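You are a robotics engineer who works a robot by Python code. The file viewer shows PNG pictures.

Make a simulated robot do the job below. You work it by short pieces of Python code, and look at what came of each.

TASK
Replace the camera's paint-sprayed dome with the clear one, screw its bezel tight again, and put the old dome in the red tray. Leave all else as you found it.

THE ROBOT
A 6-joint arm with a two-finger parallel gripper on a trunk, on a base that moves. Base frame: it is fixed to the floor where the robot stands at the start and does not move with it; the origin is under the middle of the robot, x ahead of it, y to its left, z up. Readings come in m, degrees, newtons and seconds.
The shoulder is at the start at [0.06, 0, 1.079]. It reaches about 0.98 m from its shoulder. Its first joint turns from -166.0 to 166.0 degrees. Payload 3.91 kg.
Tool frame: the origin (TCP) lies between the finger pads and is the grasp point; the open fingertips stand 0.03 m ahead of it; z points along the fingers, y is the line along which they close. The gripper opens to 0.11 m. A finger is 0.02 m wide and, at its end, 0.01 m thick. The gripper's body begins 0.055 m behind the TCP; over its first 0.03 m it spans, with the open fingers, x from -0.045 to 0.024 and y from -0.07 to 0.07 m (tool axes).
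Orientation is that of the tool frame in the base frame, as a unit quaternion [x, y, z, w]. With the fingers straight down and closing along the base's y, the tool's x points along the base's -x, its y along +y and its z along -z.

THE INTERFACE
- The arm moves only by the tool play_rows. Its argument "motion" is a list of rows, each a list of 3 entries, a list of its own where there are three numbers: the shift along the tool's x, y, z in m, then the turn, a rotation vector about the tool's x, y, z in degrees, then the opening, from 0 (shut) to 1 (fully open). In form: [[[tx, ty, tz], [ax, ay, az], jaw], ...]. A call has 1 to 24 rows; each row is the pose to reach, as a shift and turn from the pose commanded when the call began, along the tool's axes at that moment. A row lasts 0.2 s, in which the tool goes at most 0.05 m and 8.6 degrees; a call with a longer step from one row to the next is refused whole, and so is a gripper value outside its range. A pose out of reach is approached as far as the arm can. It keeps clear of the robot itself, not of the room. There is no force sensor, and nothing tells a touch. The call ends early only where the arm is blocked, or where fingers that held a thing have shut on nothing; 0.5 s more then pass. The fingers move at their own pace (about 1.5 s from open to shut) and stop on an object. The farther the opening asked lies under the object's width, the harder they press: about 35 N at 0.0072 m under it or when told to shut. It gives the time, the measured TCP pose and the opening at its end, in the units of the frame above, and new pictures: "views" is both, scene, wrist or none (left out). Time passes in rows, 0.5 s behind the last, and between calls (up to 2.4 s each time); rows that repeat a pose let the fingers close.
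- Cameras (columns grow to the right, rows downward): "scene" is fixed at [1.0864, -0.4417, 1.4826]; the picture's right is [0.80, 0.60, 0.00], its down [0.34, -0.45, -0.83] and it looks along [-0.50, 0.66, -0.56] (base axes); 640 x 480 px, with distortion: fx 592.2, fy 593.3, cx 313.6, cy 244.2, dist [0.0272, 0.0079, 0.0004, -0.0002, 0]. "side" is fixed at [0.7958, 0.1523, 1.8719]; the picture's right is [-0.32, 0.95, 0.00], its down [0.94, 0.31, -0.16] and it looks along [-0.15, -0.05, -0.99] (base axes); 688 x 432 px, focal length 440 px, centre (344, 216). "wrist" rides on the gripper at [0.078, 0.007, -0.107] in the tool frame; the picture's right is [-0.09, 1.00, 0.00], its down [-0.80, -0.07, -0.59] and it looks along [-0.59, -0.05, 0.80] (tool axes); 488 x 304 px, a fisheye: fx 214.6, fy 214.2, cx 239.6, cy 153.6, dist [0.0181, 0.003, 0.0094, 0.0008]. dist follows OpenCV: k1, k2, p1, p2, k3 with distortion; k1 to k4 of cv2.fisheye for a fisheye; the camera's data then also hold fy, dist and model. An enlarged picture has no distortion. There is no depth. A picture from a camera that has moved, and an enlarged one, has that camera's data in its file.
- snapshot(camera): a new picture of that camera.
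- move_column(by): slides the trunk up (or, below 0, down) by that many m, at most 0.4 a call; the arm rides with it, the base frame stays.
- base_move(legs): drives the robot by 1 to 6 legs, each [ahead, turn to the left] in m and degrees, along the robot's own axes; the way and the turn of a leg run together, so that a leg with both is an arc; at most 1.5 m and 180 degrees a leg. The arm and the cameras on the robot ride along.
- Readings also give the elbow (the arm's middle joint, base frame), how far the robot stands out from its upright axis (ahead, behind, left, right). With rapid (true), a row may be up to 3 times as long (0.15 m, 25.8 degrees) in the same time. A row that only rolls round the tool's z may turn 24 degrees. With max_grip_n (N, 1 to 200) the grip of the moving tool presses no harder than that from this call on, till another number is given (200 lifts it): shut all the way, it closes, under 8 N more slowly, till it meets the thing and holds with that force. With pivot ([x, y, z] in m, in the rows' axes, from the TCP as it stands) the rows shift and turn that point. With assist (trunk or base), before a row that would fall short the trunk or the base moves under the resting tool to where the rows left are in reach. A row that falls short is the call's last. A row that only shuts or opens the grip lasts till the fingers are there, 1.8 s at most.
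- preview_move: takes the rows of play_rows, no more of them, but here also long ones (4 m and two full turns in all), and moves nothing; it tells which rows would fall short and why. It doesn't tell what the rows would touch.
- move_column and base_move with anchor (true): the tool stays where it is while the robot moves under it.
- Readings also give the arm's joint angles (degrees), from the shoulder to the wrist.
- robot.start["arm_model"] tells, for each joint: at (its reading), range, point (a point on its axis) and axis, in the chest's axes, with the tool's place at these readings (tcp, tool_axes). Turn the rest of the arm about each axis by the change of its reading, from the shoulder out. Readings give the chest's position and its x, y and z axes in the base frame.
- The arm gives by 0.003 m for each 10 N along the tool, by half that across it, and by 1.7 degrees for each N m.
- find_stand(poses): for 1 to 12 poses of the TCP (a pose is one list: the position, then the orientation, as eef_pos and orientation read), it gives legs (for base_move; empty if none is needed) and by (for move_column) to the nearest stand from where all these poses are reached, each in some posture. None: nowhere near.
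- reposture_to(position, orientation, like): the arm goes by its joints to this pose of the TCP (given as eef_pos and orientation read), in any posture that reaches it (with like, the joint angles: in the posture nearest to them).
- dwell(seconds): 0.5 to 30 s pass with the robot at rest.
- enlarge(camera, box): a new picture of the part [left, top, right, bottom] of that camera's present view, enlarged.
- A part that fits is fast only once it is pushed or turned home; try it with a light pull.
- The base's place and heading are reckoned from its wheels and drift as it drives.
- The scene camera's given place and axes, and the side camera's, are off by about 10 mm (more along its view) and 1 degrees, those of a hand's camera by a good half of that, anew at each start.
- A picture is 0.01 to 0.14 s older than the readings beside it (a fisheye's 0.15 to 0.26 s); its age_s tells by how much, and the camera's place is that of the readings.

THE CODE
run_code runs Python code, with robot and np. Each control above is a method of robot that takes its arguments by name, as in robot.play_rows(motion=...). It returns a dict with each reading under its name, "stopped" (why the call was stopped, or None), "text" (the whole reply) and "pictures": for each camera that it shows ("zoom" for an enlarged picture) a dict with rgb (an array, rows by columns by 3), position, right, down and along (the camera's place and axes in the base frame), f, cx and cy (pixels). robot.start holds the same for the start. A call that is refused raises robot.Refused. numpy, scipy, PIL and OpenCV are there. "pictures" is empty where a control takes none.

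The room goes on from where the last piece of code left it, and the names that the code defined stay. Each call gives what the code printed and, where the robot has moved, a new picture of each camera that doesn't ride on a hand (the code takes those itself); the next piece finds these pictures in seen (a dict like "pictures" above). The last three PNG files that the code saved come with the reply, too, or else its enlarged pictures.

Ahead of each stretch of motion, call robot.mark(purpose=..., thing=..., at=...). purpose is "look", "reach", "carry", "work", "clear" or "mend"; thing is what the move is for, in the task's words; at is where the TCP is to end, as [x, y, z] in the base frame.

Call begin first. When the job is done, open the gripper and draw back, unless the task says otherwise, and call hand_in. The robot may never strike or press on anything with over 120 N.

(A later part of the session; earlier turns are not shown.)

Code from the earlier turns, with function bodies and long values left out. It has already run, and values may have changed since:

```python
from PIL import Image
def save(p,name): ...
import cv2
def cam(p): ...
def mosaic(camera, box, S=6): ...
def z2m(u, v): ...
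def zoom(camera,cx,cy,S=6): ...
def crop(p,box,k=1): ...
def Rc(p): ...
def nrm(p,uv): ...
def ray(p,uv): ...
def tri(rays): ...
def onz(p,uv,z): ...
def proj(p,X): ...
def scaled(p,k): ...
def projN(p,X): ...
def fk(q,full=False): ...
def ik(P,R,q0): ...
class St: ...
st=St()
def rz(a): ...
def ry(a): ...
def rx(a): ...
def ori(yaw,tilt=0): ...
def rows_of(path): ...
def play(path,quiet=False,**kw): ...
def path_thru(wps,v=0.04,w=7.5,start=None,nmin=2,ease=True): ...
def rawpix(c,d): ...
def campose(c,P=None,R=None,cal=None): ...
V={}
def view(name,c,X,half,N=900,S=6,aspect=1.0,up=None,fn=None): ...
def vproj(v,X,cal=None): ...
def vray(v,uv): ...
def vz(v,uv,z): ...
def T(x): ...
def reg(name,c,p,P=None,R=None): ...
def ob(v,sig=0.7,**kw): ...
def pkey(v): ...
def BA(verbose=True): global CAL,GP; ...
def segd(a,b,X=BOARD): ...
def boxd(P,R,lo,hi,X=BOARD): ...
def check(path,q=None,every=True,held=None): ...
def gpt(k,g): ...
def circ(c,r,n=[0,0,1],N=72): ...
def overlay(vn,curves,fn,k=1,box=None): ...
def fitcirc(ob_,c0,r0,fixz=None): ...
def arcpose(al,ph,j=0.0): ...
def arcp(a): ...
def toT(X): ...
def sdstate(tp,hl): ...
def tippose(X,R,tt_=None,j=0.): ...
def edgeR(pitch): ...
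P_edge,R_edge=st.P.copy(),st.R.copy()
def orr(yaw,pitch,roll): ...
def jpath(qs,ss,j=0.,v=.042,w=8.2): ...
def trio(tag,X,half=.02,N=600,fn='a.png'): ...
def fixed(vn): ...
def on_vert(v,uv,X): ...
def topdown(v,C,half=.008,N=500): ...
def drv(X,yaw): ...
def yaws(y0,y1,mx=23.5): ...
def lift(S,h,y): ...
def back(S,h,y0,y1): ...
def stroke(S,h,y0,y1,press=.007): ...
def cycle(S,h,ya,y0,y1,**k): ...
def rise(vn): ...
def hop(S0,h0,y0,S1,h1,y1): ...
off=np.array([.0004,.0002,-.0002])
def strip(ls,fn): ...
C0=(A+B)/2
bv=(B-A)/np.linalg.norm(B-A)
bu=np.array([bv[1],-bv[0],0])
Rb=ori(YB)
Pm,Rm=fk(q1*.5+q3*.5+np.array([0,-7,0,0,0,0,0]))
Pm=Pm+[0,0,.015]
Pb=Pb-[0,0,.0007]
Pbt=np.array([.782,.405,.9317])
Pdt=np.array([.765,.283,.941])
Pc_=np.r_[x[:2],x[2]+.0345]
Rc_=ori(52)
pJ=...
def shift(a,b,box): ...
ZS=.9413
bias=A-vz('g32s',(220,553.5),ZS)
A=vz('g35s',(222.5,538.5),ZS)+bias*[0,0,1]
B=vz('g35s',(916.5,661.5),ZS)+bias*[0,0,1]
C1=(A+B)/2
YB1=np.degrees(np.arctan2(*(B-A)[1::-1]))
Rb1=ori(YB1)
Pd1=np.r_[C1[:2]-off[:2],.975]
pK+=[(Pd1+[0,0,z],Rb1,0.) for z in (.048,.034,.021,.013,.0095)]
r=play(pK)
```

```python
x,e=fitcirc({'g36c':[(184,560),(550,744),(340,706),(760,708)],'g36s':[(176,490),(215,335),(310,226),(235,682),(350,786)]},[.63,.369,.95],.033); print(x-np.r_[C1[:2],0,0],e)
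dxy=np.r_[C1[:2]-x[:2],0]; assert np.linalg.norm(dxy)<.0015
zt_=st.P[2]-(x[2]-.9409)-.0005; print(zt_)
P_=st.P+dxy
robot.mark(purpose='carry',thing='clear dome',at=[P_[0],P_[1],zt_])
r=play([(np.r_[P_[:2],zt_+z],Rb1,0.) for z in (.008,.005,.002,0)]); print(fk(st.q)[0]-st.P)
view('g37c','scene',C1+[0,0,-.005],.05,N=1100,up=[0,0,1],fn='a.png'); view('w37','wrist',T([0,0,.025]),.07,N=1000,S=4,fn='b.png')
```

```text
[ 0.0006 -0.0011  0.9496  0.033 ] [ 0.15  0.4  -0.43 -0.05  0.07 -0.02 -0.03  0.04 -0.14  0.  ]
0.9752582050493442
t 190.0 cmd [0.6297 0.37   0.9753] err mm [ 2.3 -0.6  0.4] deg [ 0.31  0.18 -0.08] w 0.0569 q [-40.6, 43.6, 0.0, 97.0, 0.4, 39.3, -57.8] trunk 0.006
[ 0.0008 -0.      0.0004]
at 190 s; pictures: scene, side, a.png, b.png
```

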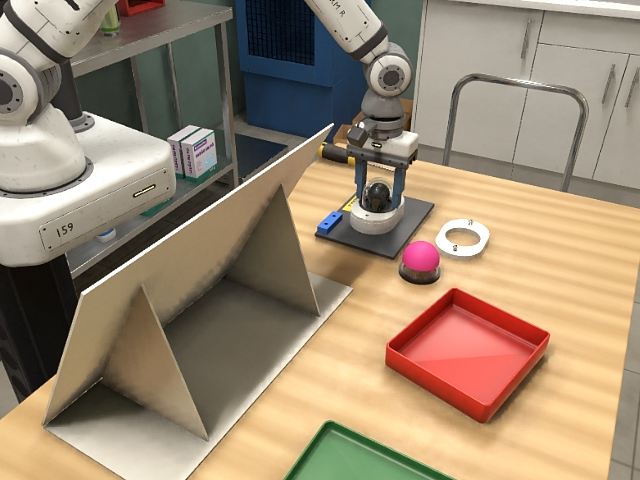

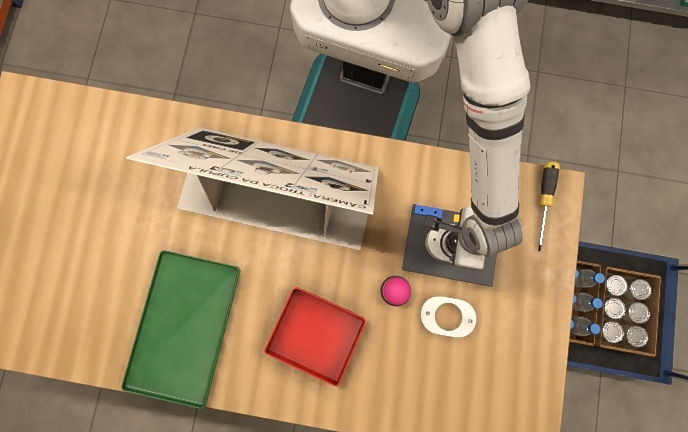

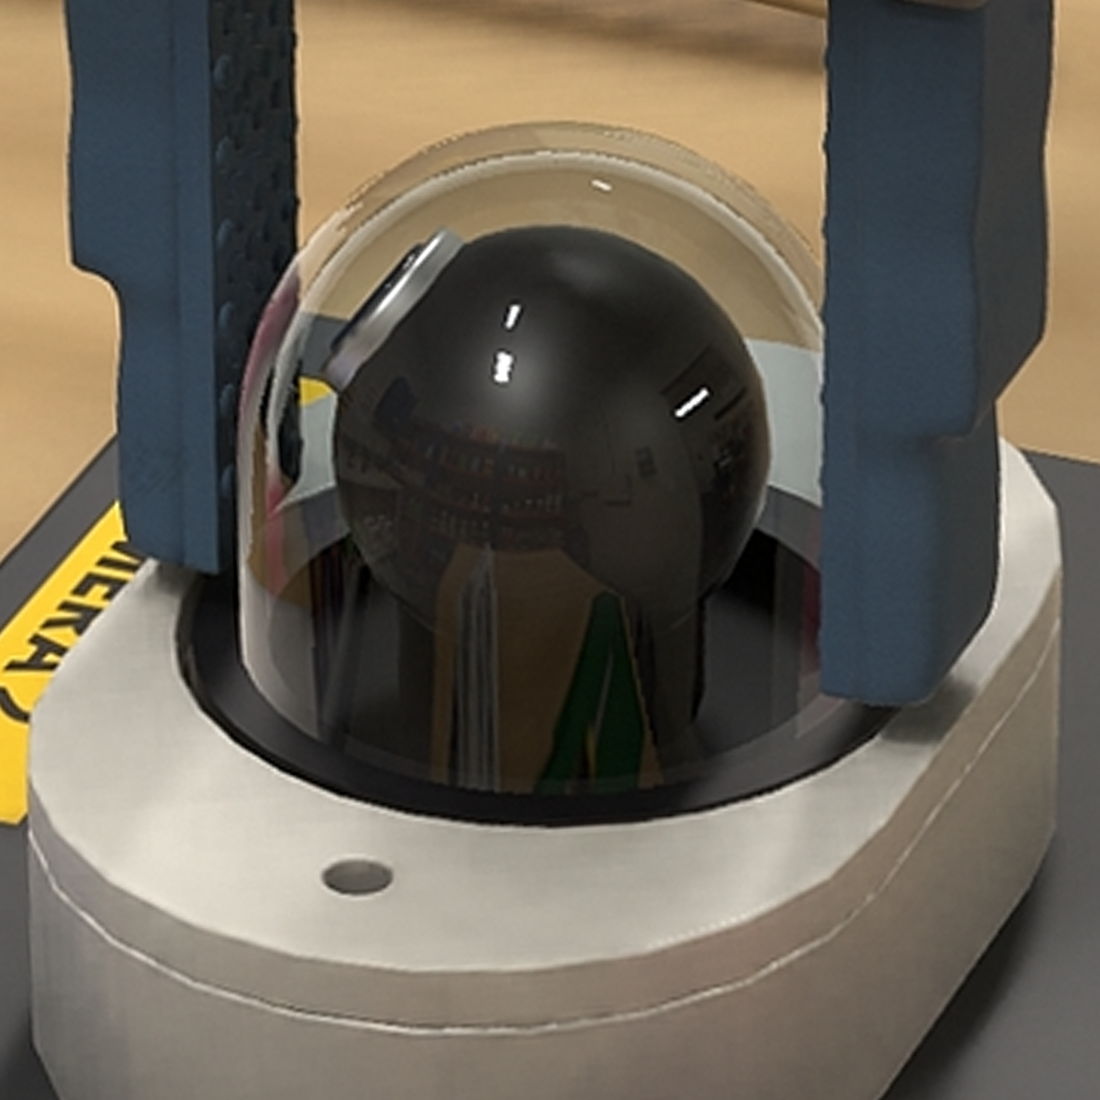

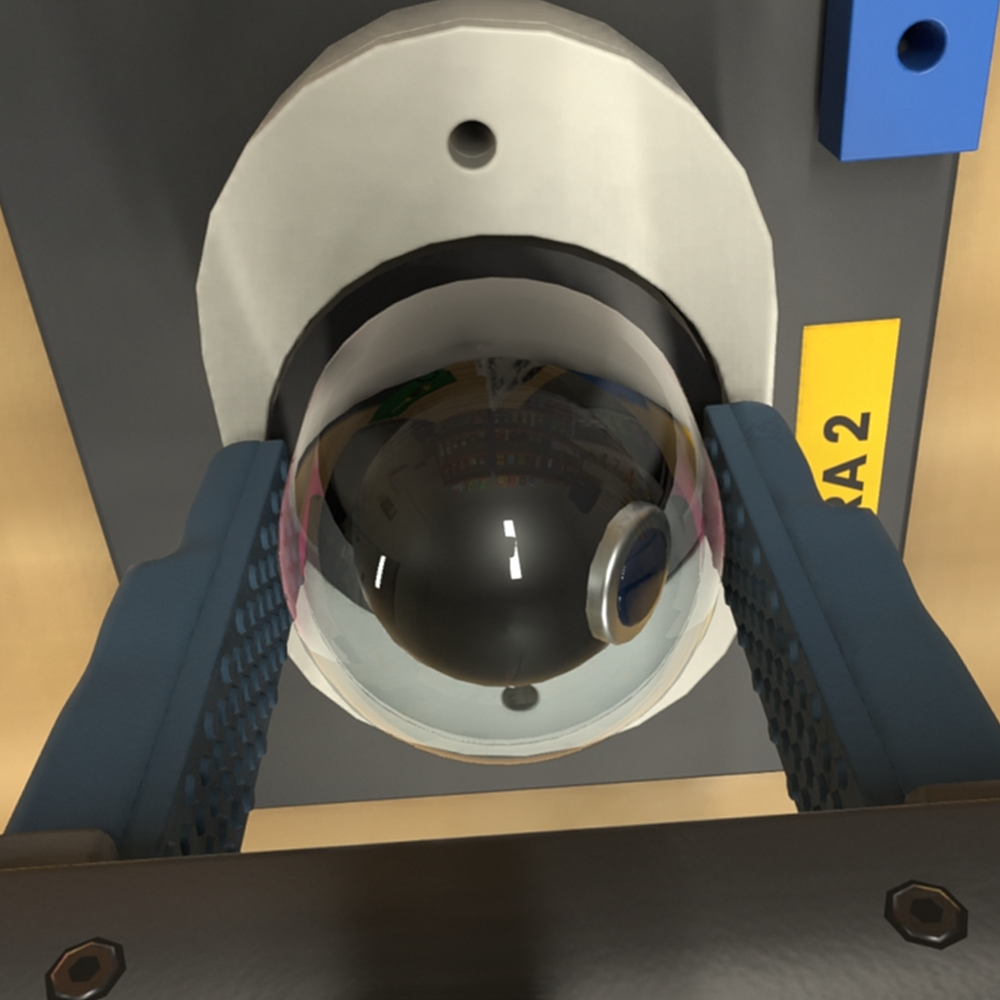

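```python
sa=vz('g35s2',(650,678),.918); sb=vz('g35s2',(1028,731),.918); print((sa+sb)/2,np.degrees(np.arctan2(*(sb-sa)[1::-1])))
robot.mark(purpose='clear',thing='clear dome',at=(st.P+[0,0,.05]).tolist())
r=play([(st.P,st.R,.7)])
Pbg=Pbt+[0,0,.0005]
pL=path_thru([(st.P+[0,0,.04],Rb1,.8),([.655,.375,1.043],Rb,.85),([.74,.395,1.03],Rb,.87),(Pbg+[-.002,0,.04],Rb,.87),(Pbg,Rb,.85)],v=.036)
robot.mark(purpose='reach',thing='bezel',at=Pbg.tolist())
r=play(pL+[(Pbg,Rb,0.)],max_grip_n=15); print(fk(st.q)[0]-st.P)
view('w38','wrist',T(Rb.T@(C0-Pb)),.085,N=1000,S=4,fn='a.png'); view('g38c','scene',C1+[0,0,-.005],.05,N=1100,up=[0,0,1],fn='b.png')
```

```text
[0.7822 0.4056 0.918 ] 98.57464437964443
t 190.8 cmd [0.6297 0.37   0.9753] err mm [ 2.5 -0.4  0.1] deg [ 0.31  0.18 -0.08] w 0.0766 q [-40.6, 43.7, 0.0, 96.9, 0.4, 39.3, -57.8] trunk 0.006
t 194.2 cmd [0.782  0.405  0.9322] err mm [ 3.1  0.1 -0.1] deg [-0.07 -0.09 -0.16] w 0.0793 q [-34.9, 65.5, 0.0, 57.9, -0.1, 56.4, -63.8] trunk 0.006
[0.0006 0.0009 0.0012]
at 194 s; pictures: scene, side, a.png, b.png
```

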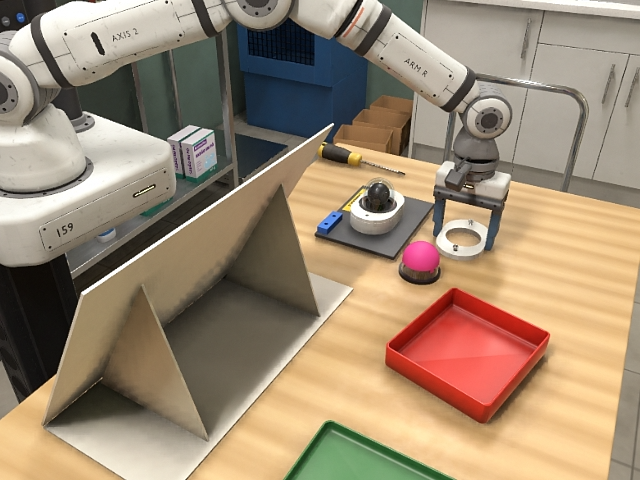

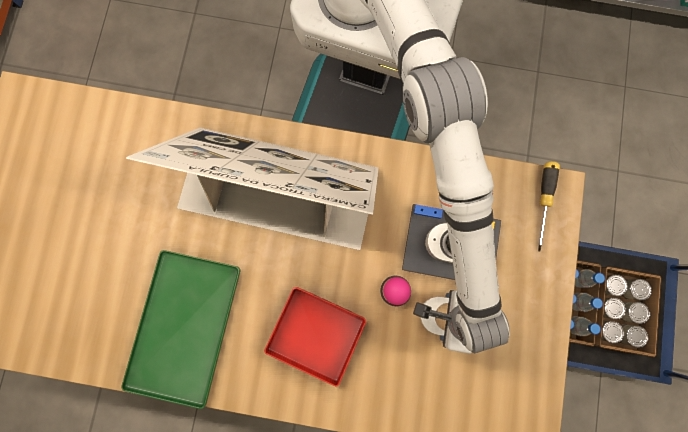

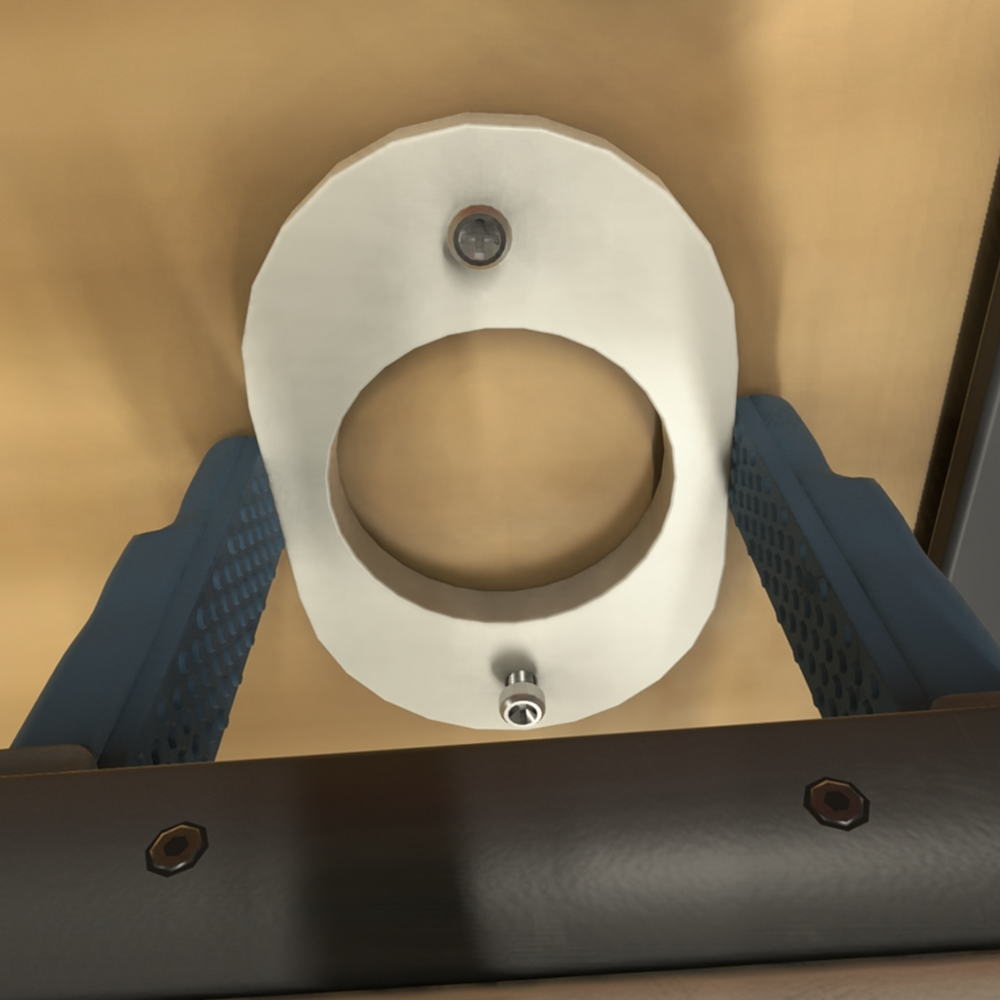

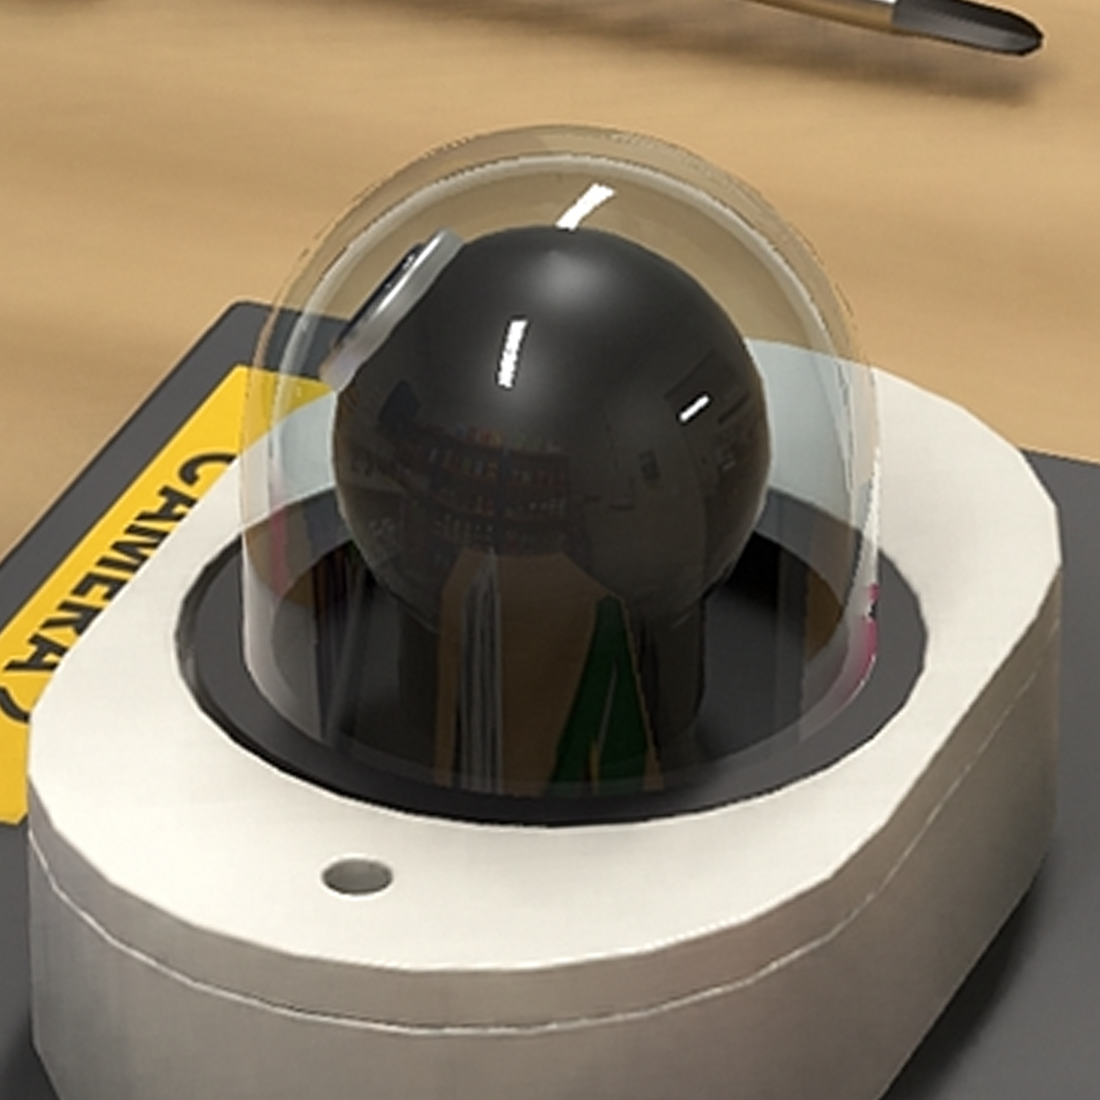

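```python
Pb1=Pb+np.r_[(C1-C0)[:2],0]+[.001,-.001,0]
pM=path_thru([(st.P+[0,0,.012],Rb,0.),(st.P+[-.012,-.003,.07],Rb,0.),([.71,.387,1.048],Rb,0.),(Pb1+[.010,.002,.068],Rb1,0.),(Pb1+[0,0,.048],Rb1,0.)],v=.028)+[(Pb1+[0,0,z],Rb1,0.) for z in (.038,.027,.018,.011,.008)]
print(np.array([p[0] for p in pM])-Pb1)
robot.mark(purpose='carry',thing='bezel',at=Pb1.tolist())
r=play([(st.P+[0,0,.003],Rb,0.)]+pM); print(fk(st.q)[0]-st.P)
view('g39c','scene',C1+[0,0,-.005],.06,N=1200,up=[0,0,1],fn='a.png'); view('w39','wrist',T(Rb.T@(C0-Pb)),.085,N=1000,S=4,fn='b.png'); view('g39s','side',C1+[0,-.02,-.005],.055,N=1000,fn='c.png')
```

```text
[[ 0.1508  0.0371 -0.0308]
 [ 0.1491  0.0367 -0.0087]
 [ 0.143   0.0352  0.0176]
 [ 0.1315  0.0323  0.0417]
 [ 0.1128  0.0276  0.0605]
 [ 0.0898  0.0219  0.0733]
 [ 0.0637  0.0153  0.0749]
 [ 0.0376  0.0087  0.0731]
 [ 0.0117  0.0024  0.0686]
 [ 0.002   0.0004  0.0544]
 [ 0.      0.      0.048 ]
 [ 0.      0.      0.038 ]
 [ 0.      0.      0.027 ]
 [ 0.      0.      0.018 ]
 [ 0.      0.      0.011 ]
 [ 0.      0.      0.008 ]]
t 197.9 cmd [0.6312 0.3679 0.9808] err mm [ 1.3  0.4 -1.7] deg [-0.17  0.15  0.08] w 0.0792 q [-40.6, 43.1, 0.0, 96.9, -0.2, 40.2, -57.3] trunk 0.006
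[-0.0004  0.0007  0.0003]
at 198 s; pictures: scene, side, a.png, b.png, c.png
```

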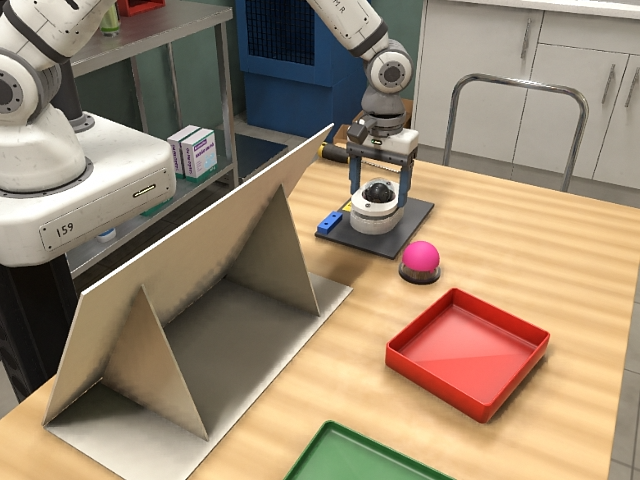

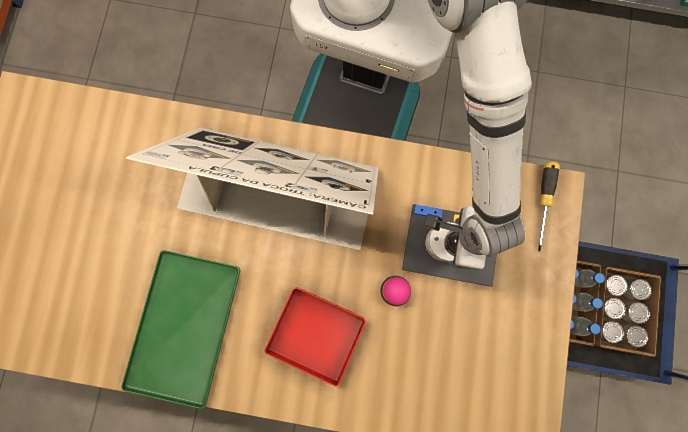

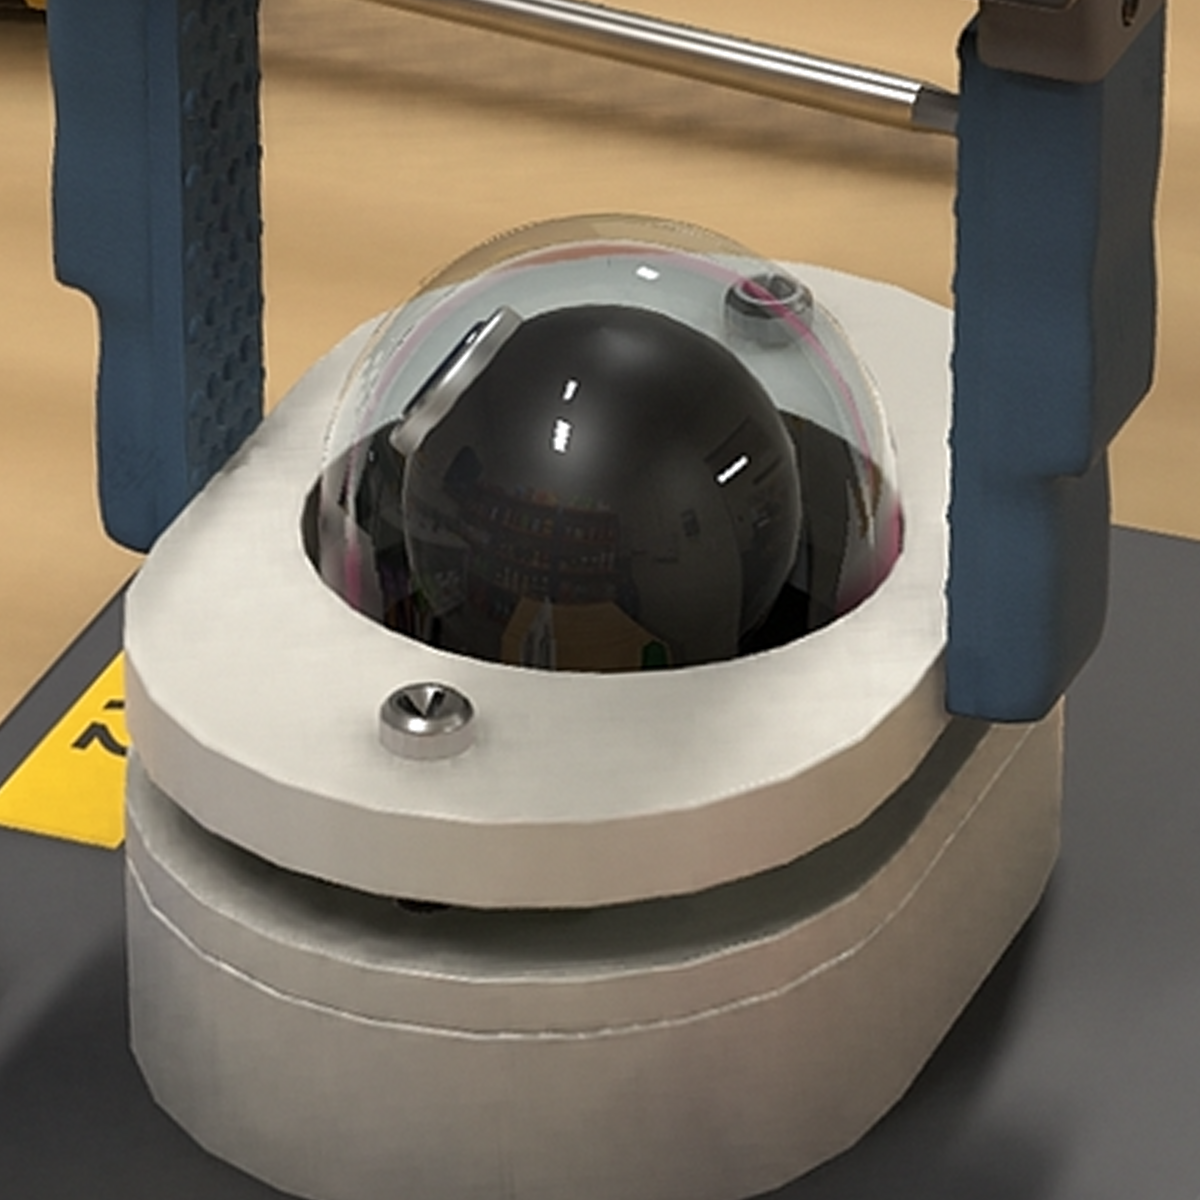

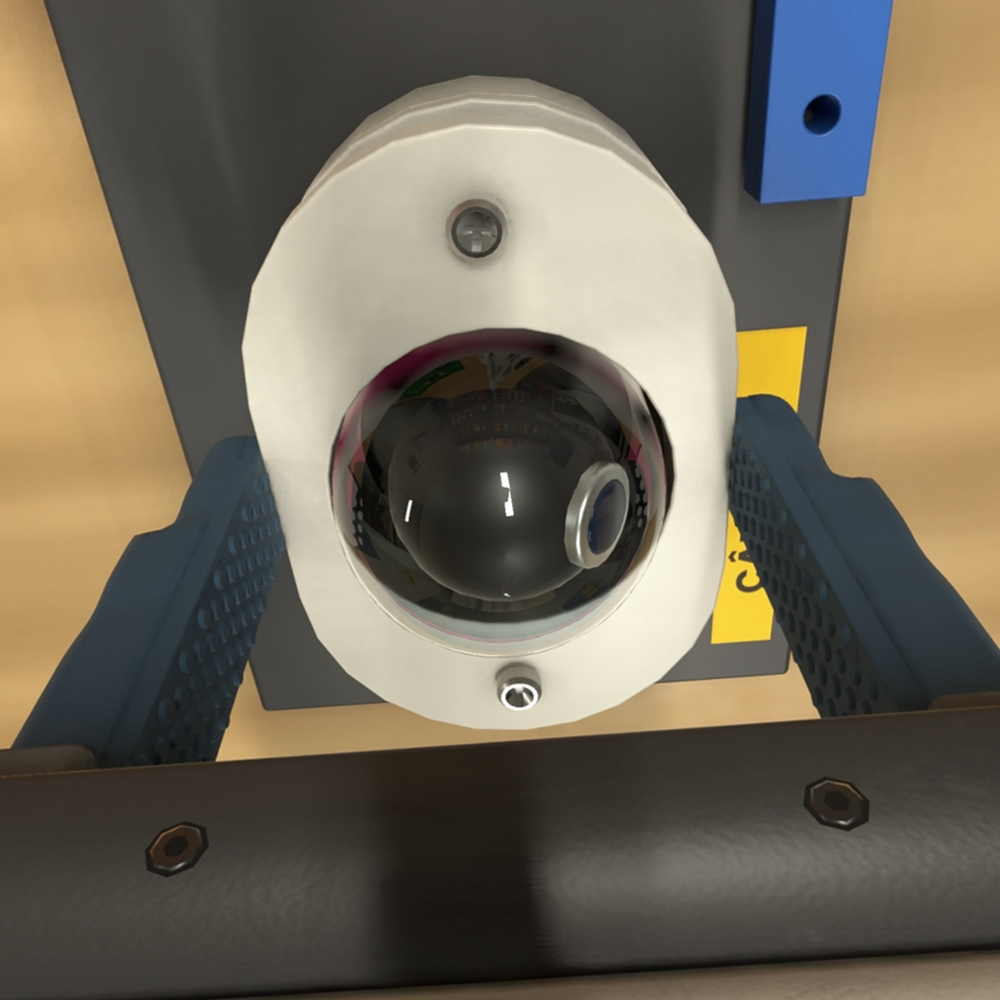

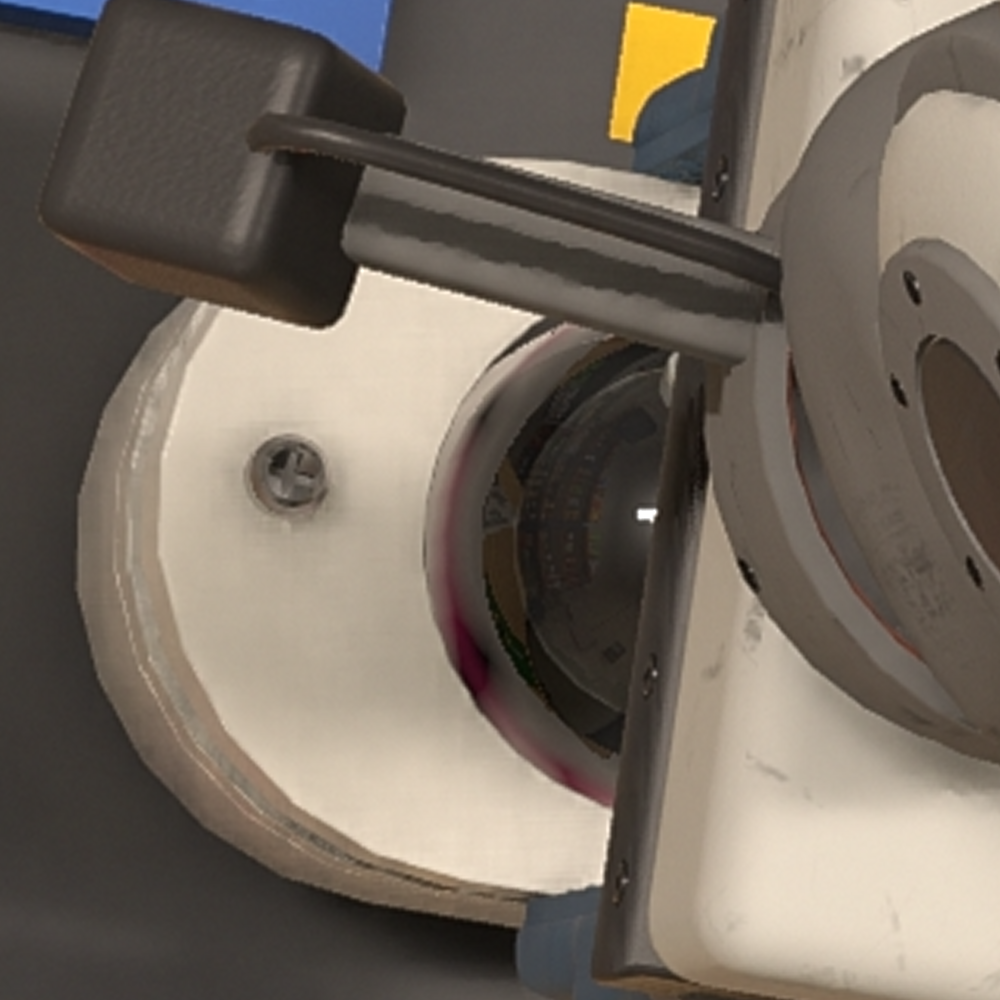

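```python
sA,e=tri([vray('g39c',(428,703)),vray('g39s',(292,473))]); print(sA-A,e)
print(vz('g39c',(770,292),sA[2])-B, on_vert('g39c',(770,292),B)-B)
# bezel outline vertex check from above (u=0, v=-0.06)
bv1=(B-A)/np.linalg.norm(B-A); bu1=np.array([bv1[1],-bv1[0],0])
for uv in [(160,457),(158,550),(290,797)]:
    X=vz('g39s',uv,sA[2]-.0037)-C1; print(round(X@bu1,4),round(X@bv1,4))
for uv in [(128,525),(127,610),(245,828)]:
    X=vz('ref_s',uv,.951)-C0; print(round(X@bu,4),round(X@bv,4))
```

```text
[0.0003 0.0002 0.0079] [0.0002, 0.0002]
[ 0.0009 -0.0008  0.0079] [0.0003 0.0002 0.0072]
0.0005 -0.0598
0.0105 -0.0584
0.0344 -0.04
-0.0003 -0.0599
0.0102 -0.0586
0.0347 -0.0402
at 198 s; pictures: none, as the robot has not moved
```

```python
P_=Pb1+[-.0003,0,0]
r=play([(P_+[0,0,z],Rb1,0.) for z in (.0055,.003,.001,-.0004)]); print(fk(st.q)[0]-st.P)
view('g40c','scene',C1+[0,0,-.005],.06,N=1200,up=[0,0,1],fn='a.png'); view('w40','wrist',T(Rb.T@(C0-Pb)),.085,N=1000,S=4,fn='b.png'); save(V['w30a'],'c.png')
print(shift('w30a','w40',(800,80,900,230)),shift('w30a','w40',(715,560,800,690)),shift('w30a','w40',(400,310,600,345)))
```

```text
t 199.1 cmd [0.6309 0.3679 0.9724] err mm [-0.5  0.2  0.6] deg [-0.31 -0.18 -0.08] w 0.0792 q [-40.7, 43.7, 0.0, 97.3, -0.3, 39.0, -57.2] trunk 0.006
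[-0.0014  0.0006  0.0009]
(1, 4, 1.0) (1, 3, 0.99) (-1, 0, 0.99)
at 199 s; pictures: scene, side, a.png, b.png, c.png
```

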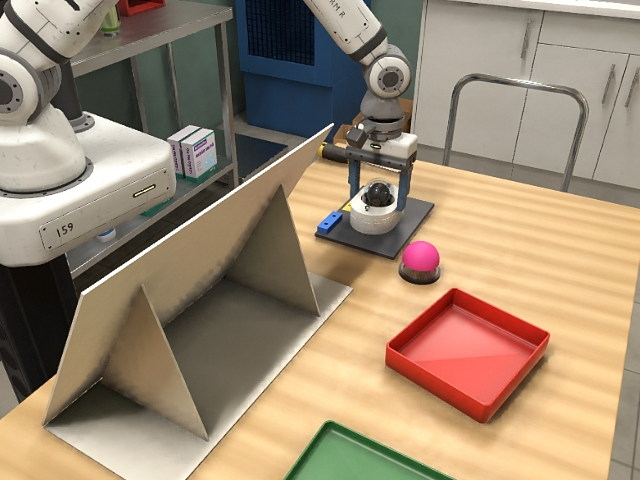

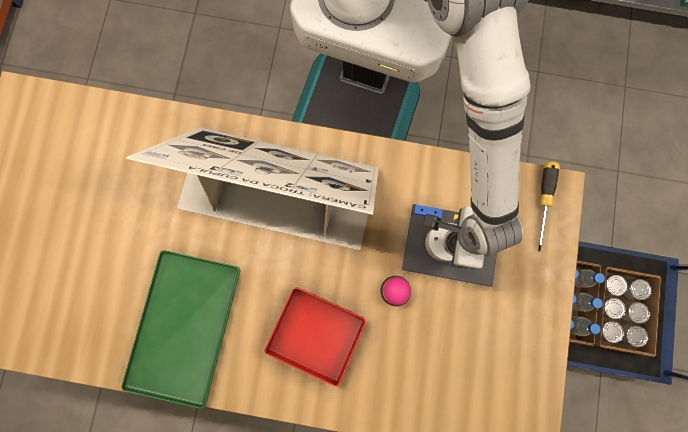

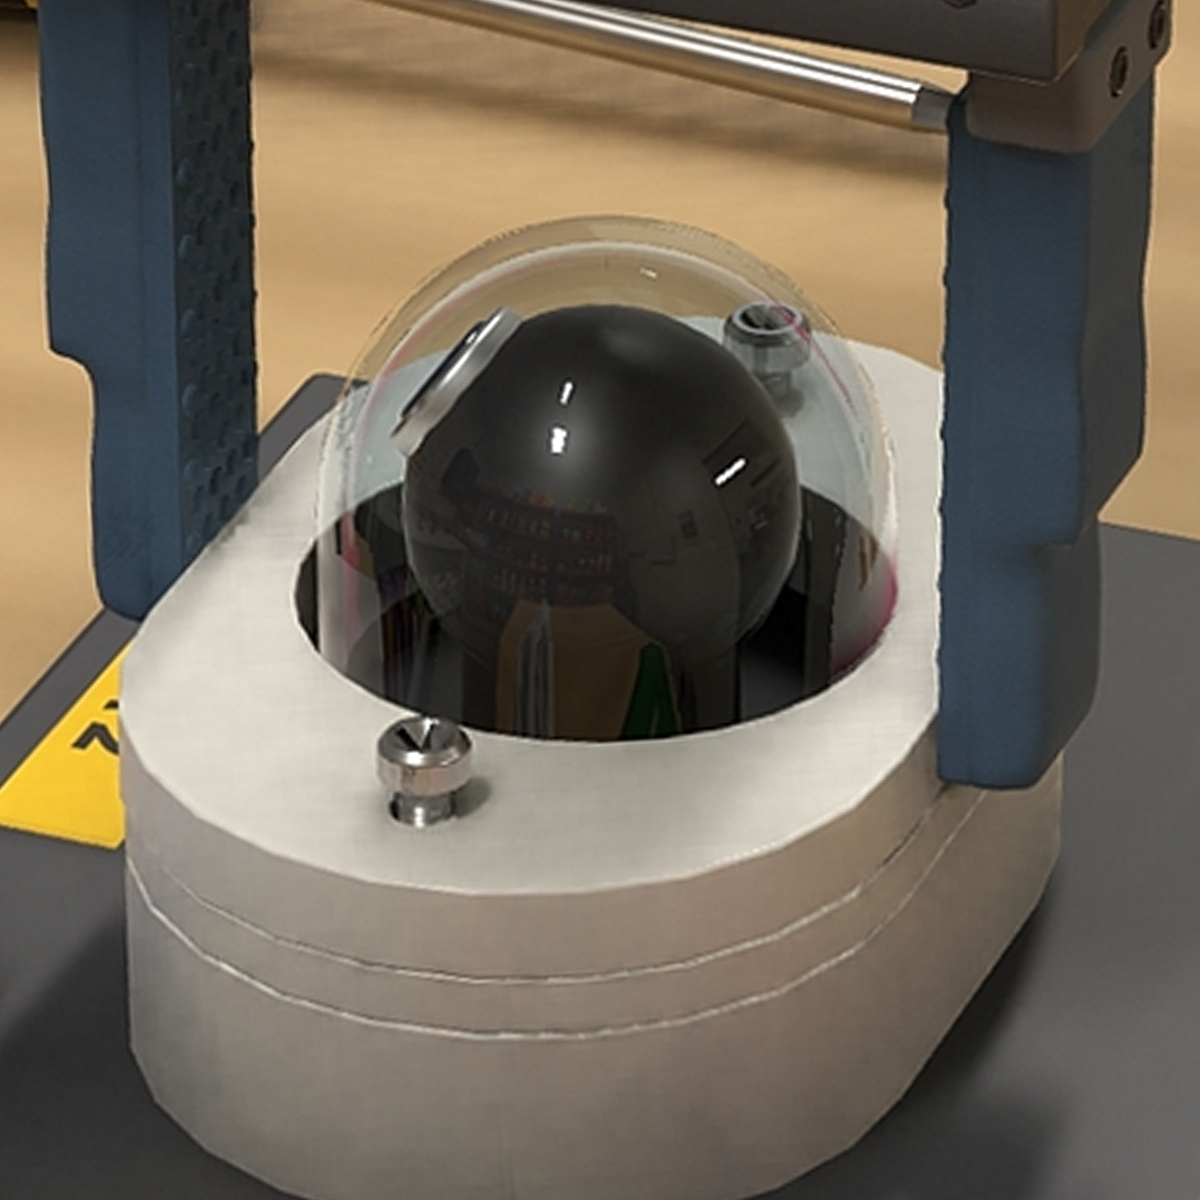

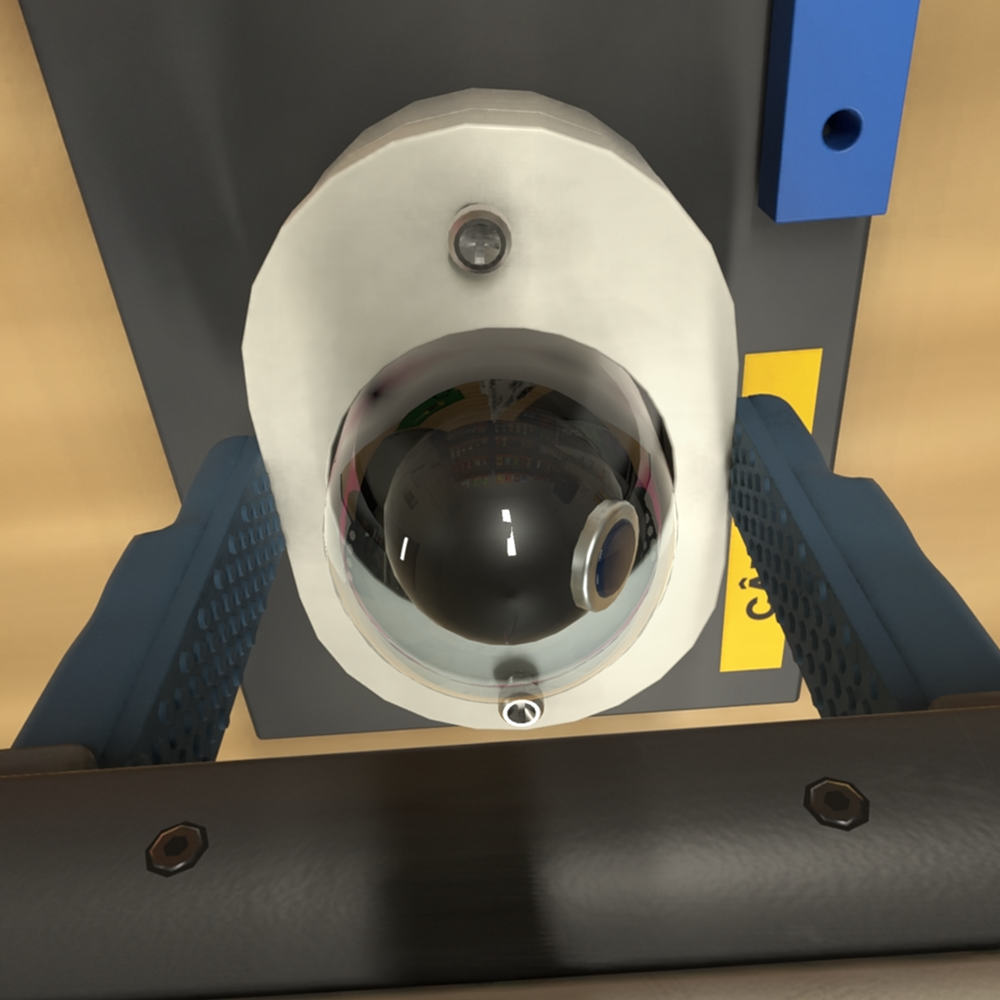

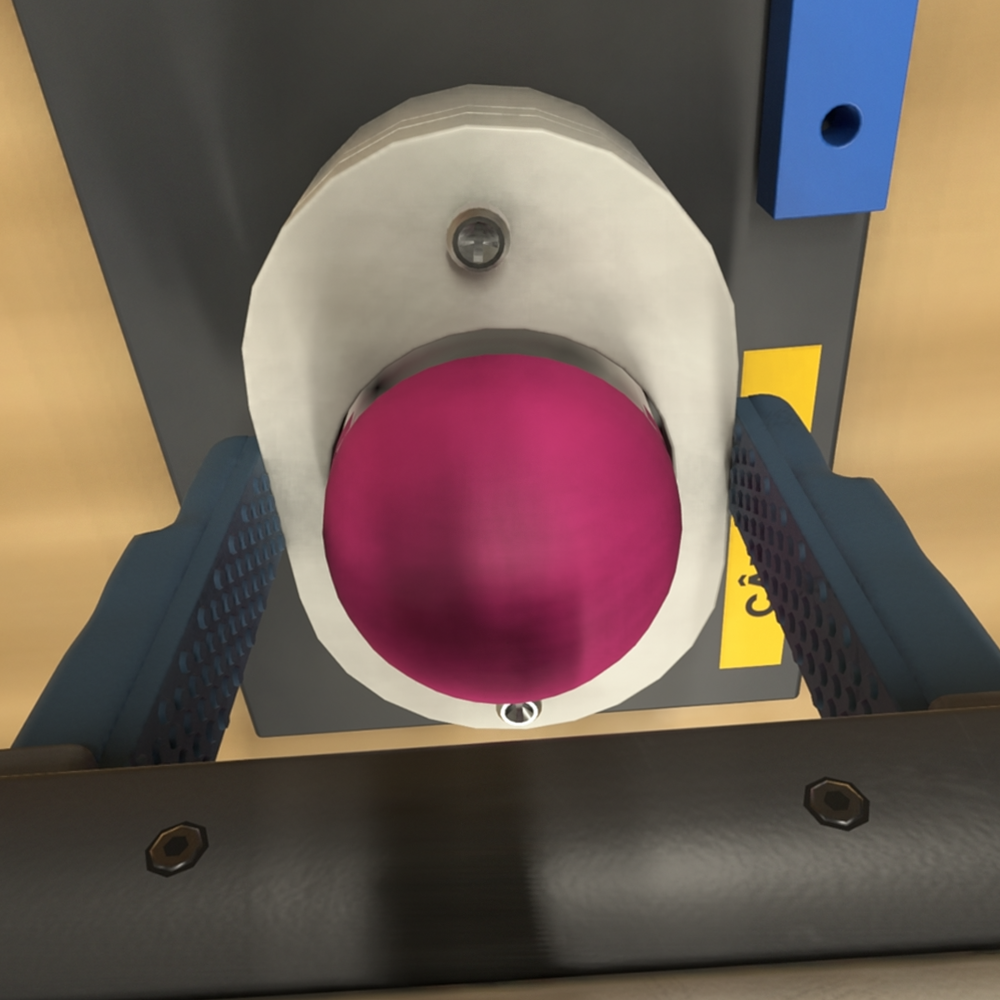

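```python
r=play([(st.P+[.0005,.0008,.0003],Rb1,0.)]); print(fk(st.q)[0]-st.P)
view('g41c','scene',C1+[0,0,-.005],.06,N=1200,up=[0,0,1],fn='a.png'); view('w41','wrist',T(Rb.T@(C0-Pb)),.085,N=1000,S=4); view('g41s','side',C1+[0,-.02,-.005],.055,N=1000,fn='c.png')
print(shift('w30a','w41',(800,80,900,230)),shift('w30a','w41',(715,560,800,690)),shift('w30a','w41',(400,310,600,345)))
print(vproj('g41c',A+[0,0,.0042]),vproj('g41c',B+[0,0,.0042]),vproj('g41s',A+[0,0,.0042]),vproj('g41s',C1-bv1*.0599-[0,0,.0037]))
```

```text
t 199.4 cmd [0.6314 0.3687 0.9727] err mm [ 1.3 -1.3 -1.2] deg [-0.24 -0.1  -0.08] w 0.0792 q [-40.6, 43.9, 0.0, 97.0, -0.3, 39.3, -57.3] trunk 0.006
[-0.0007 -0.0006 -0.    ]
(-2, 4, 1.0) (-1, 4, 0.97) (-2, -1, 0.98)
[422.0345 735.8255] [765.9295 318.1171] [284.5758 474.9307] [145.0819 460.1746]
at 199 s; pictures: scene, side, a.png, c.png
```

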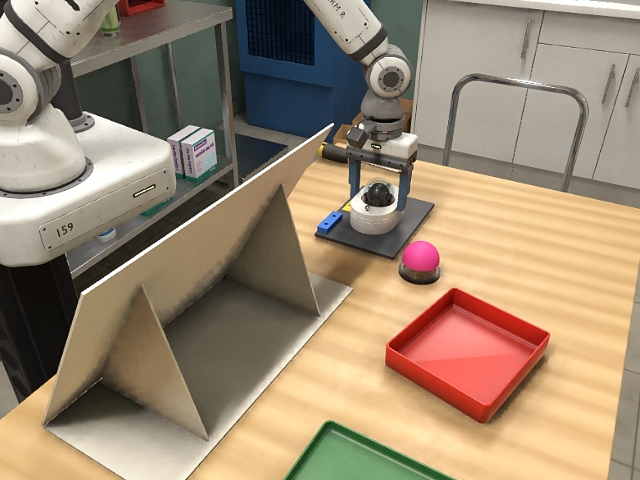

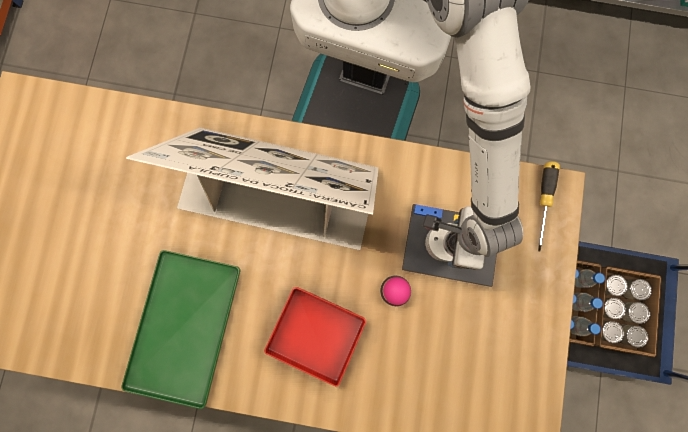

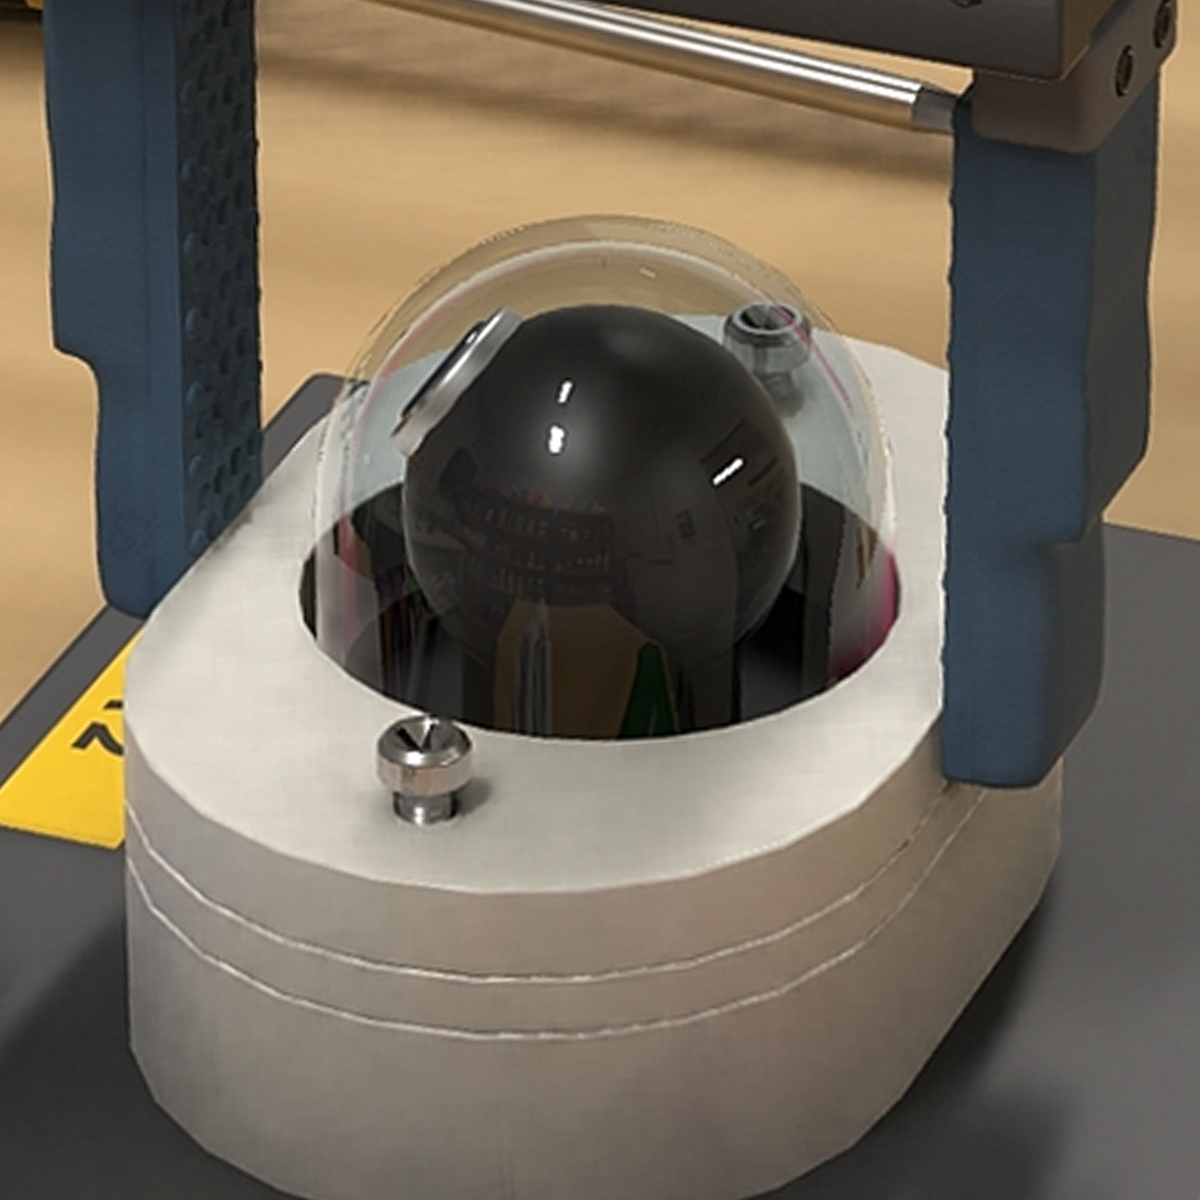

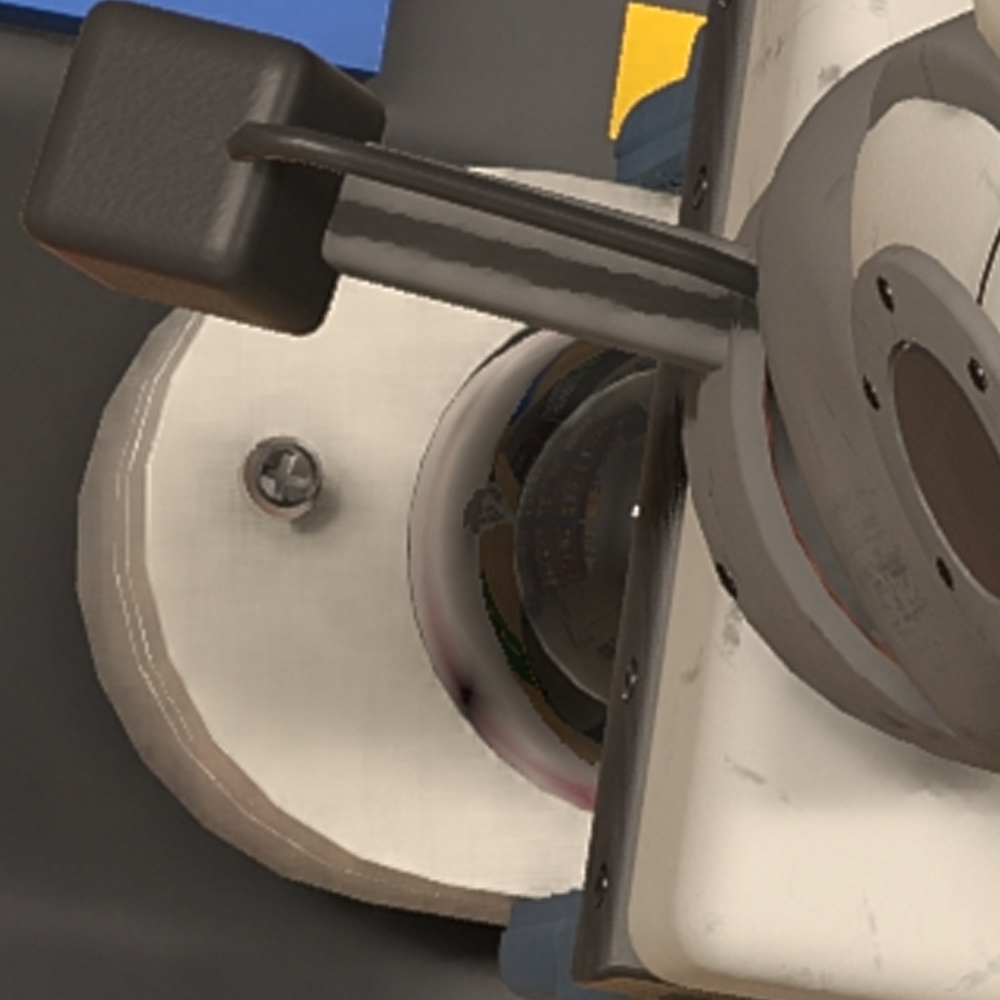

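```python
robot.mark(purpose='clear',thing='bezel',at=(st.P+[0,0,.05]).tolist())
r=play([(st.P,st.R,.88)])
pN=path_thru([(st.P+[0,0,.055],Rb1,.9),(Pm,Rm,.7),(P_edge+[-.006,0,.045],R_edge@ry(-3),.5),(P_edge+[-.003,0,.004],R_edge,.44)],v=.042,w=8.3)
q=check(pN,every=False)
robot.mark(purpose='reach',thing='screwdriver',at=P_edge.tolist())
r=play(pN); print(fk(st.q)[0]-st.P)
view('w42','wrist',T([0,0,.03]),0.07,N=1000,S=4); view('g42c','scene',T([0.02,0,.03]),0.14,N=1000); view('g42s','side',T([0.0,0,.03]),0.14,N=1000)
Image.fromarray(np.hstack([V[k]['rgb'] for k in ('g42c','g42s')])).save('a.png'); save(V['w42'],'b.png'); view('g42t','side',C1,.075,N=1200,fn='c.png')
```

```text
t 200.2 cmd [0.6314 0.3687 0.9727] err mm [ 1.5 -1.3 -1.5] deg [-0.24 -0.1  -0.08] w 0.0973 q [-40.6, 43.9, 0.0, 96.9, -0.3, 39.3, -57.3] trunk 0.006
n 19 min clear [0.196 0.2   0.363 0.098 1.   ] ik 0.0 qmin [ -87.   39.   96. -100.   41.  -57.] qmax [-41.  70. 103.  -0.  84. -13.]
t 204.8 cmd [0.428  0.5362 0.9183] err mm [3.2 0.2 1.4] deg [ 0.09  0.12 -0.02] w 0.0477 q [-87.1, 69.5, 0.0, 97.4, -99.9, 84.2, -12.9] trunk 0.006
[0.0003 0.0005 0.0014]
at 205 s; pictures: scene, side, a.png, b.png, c.png
```

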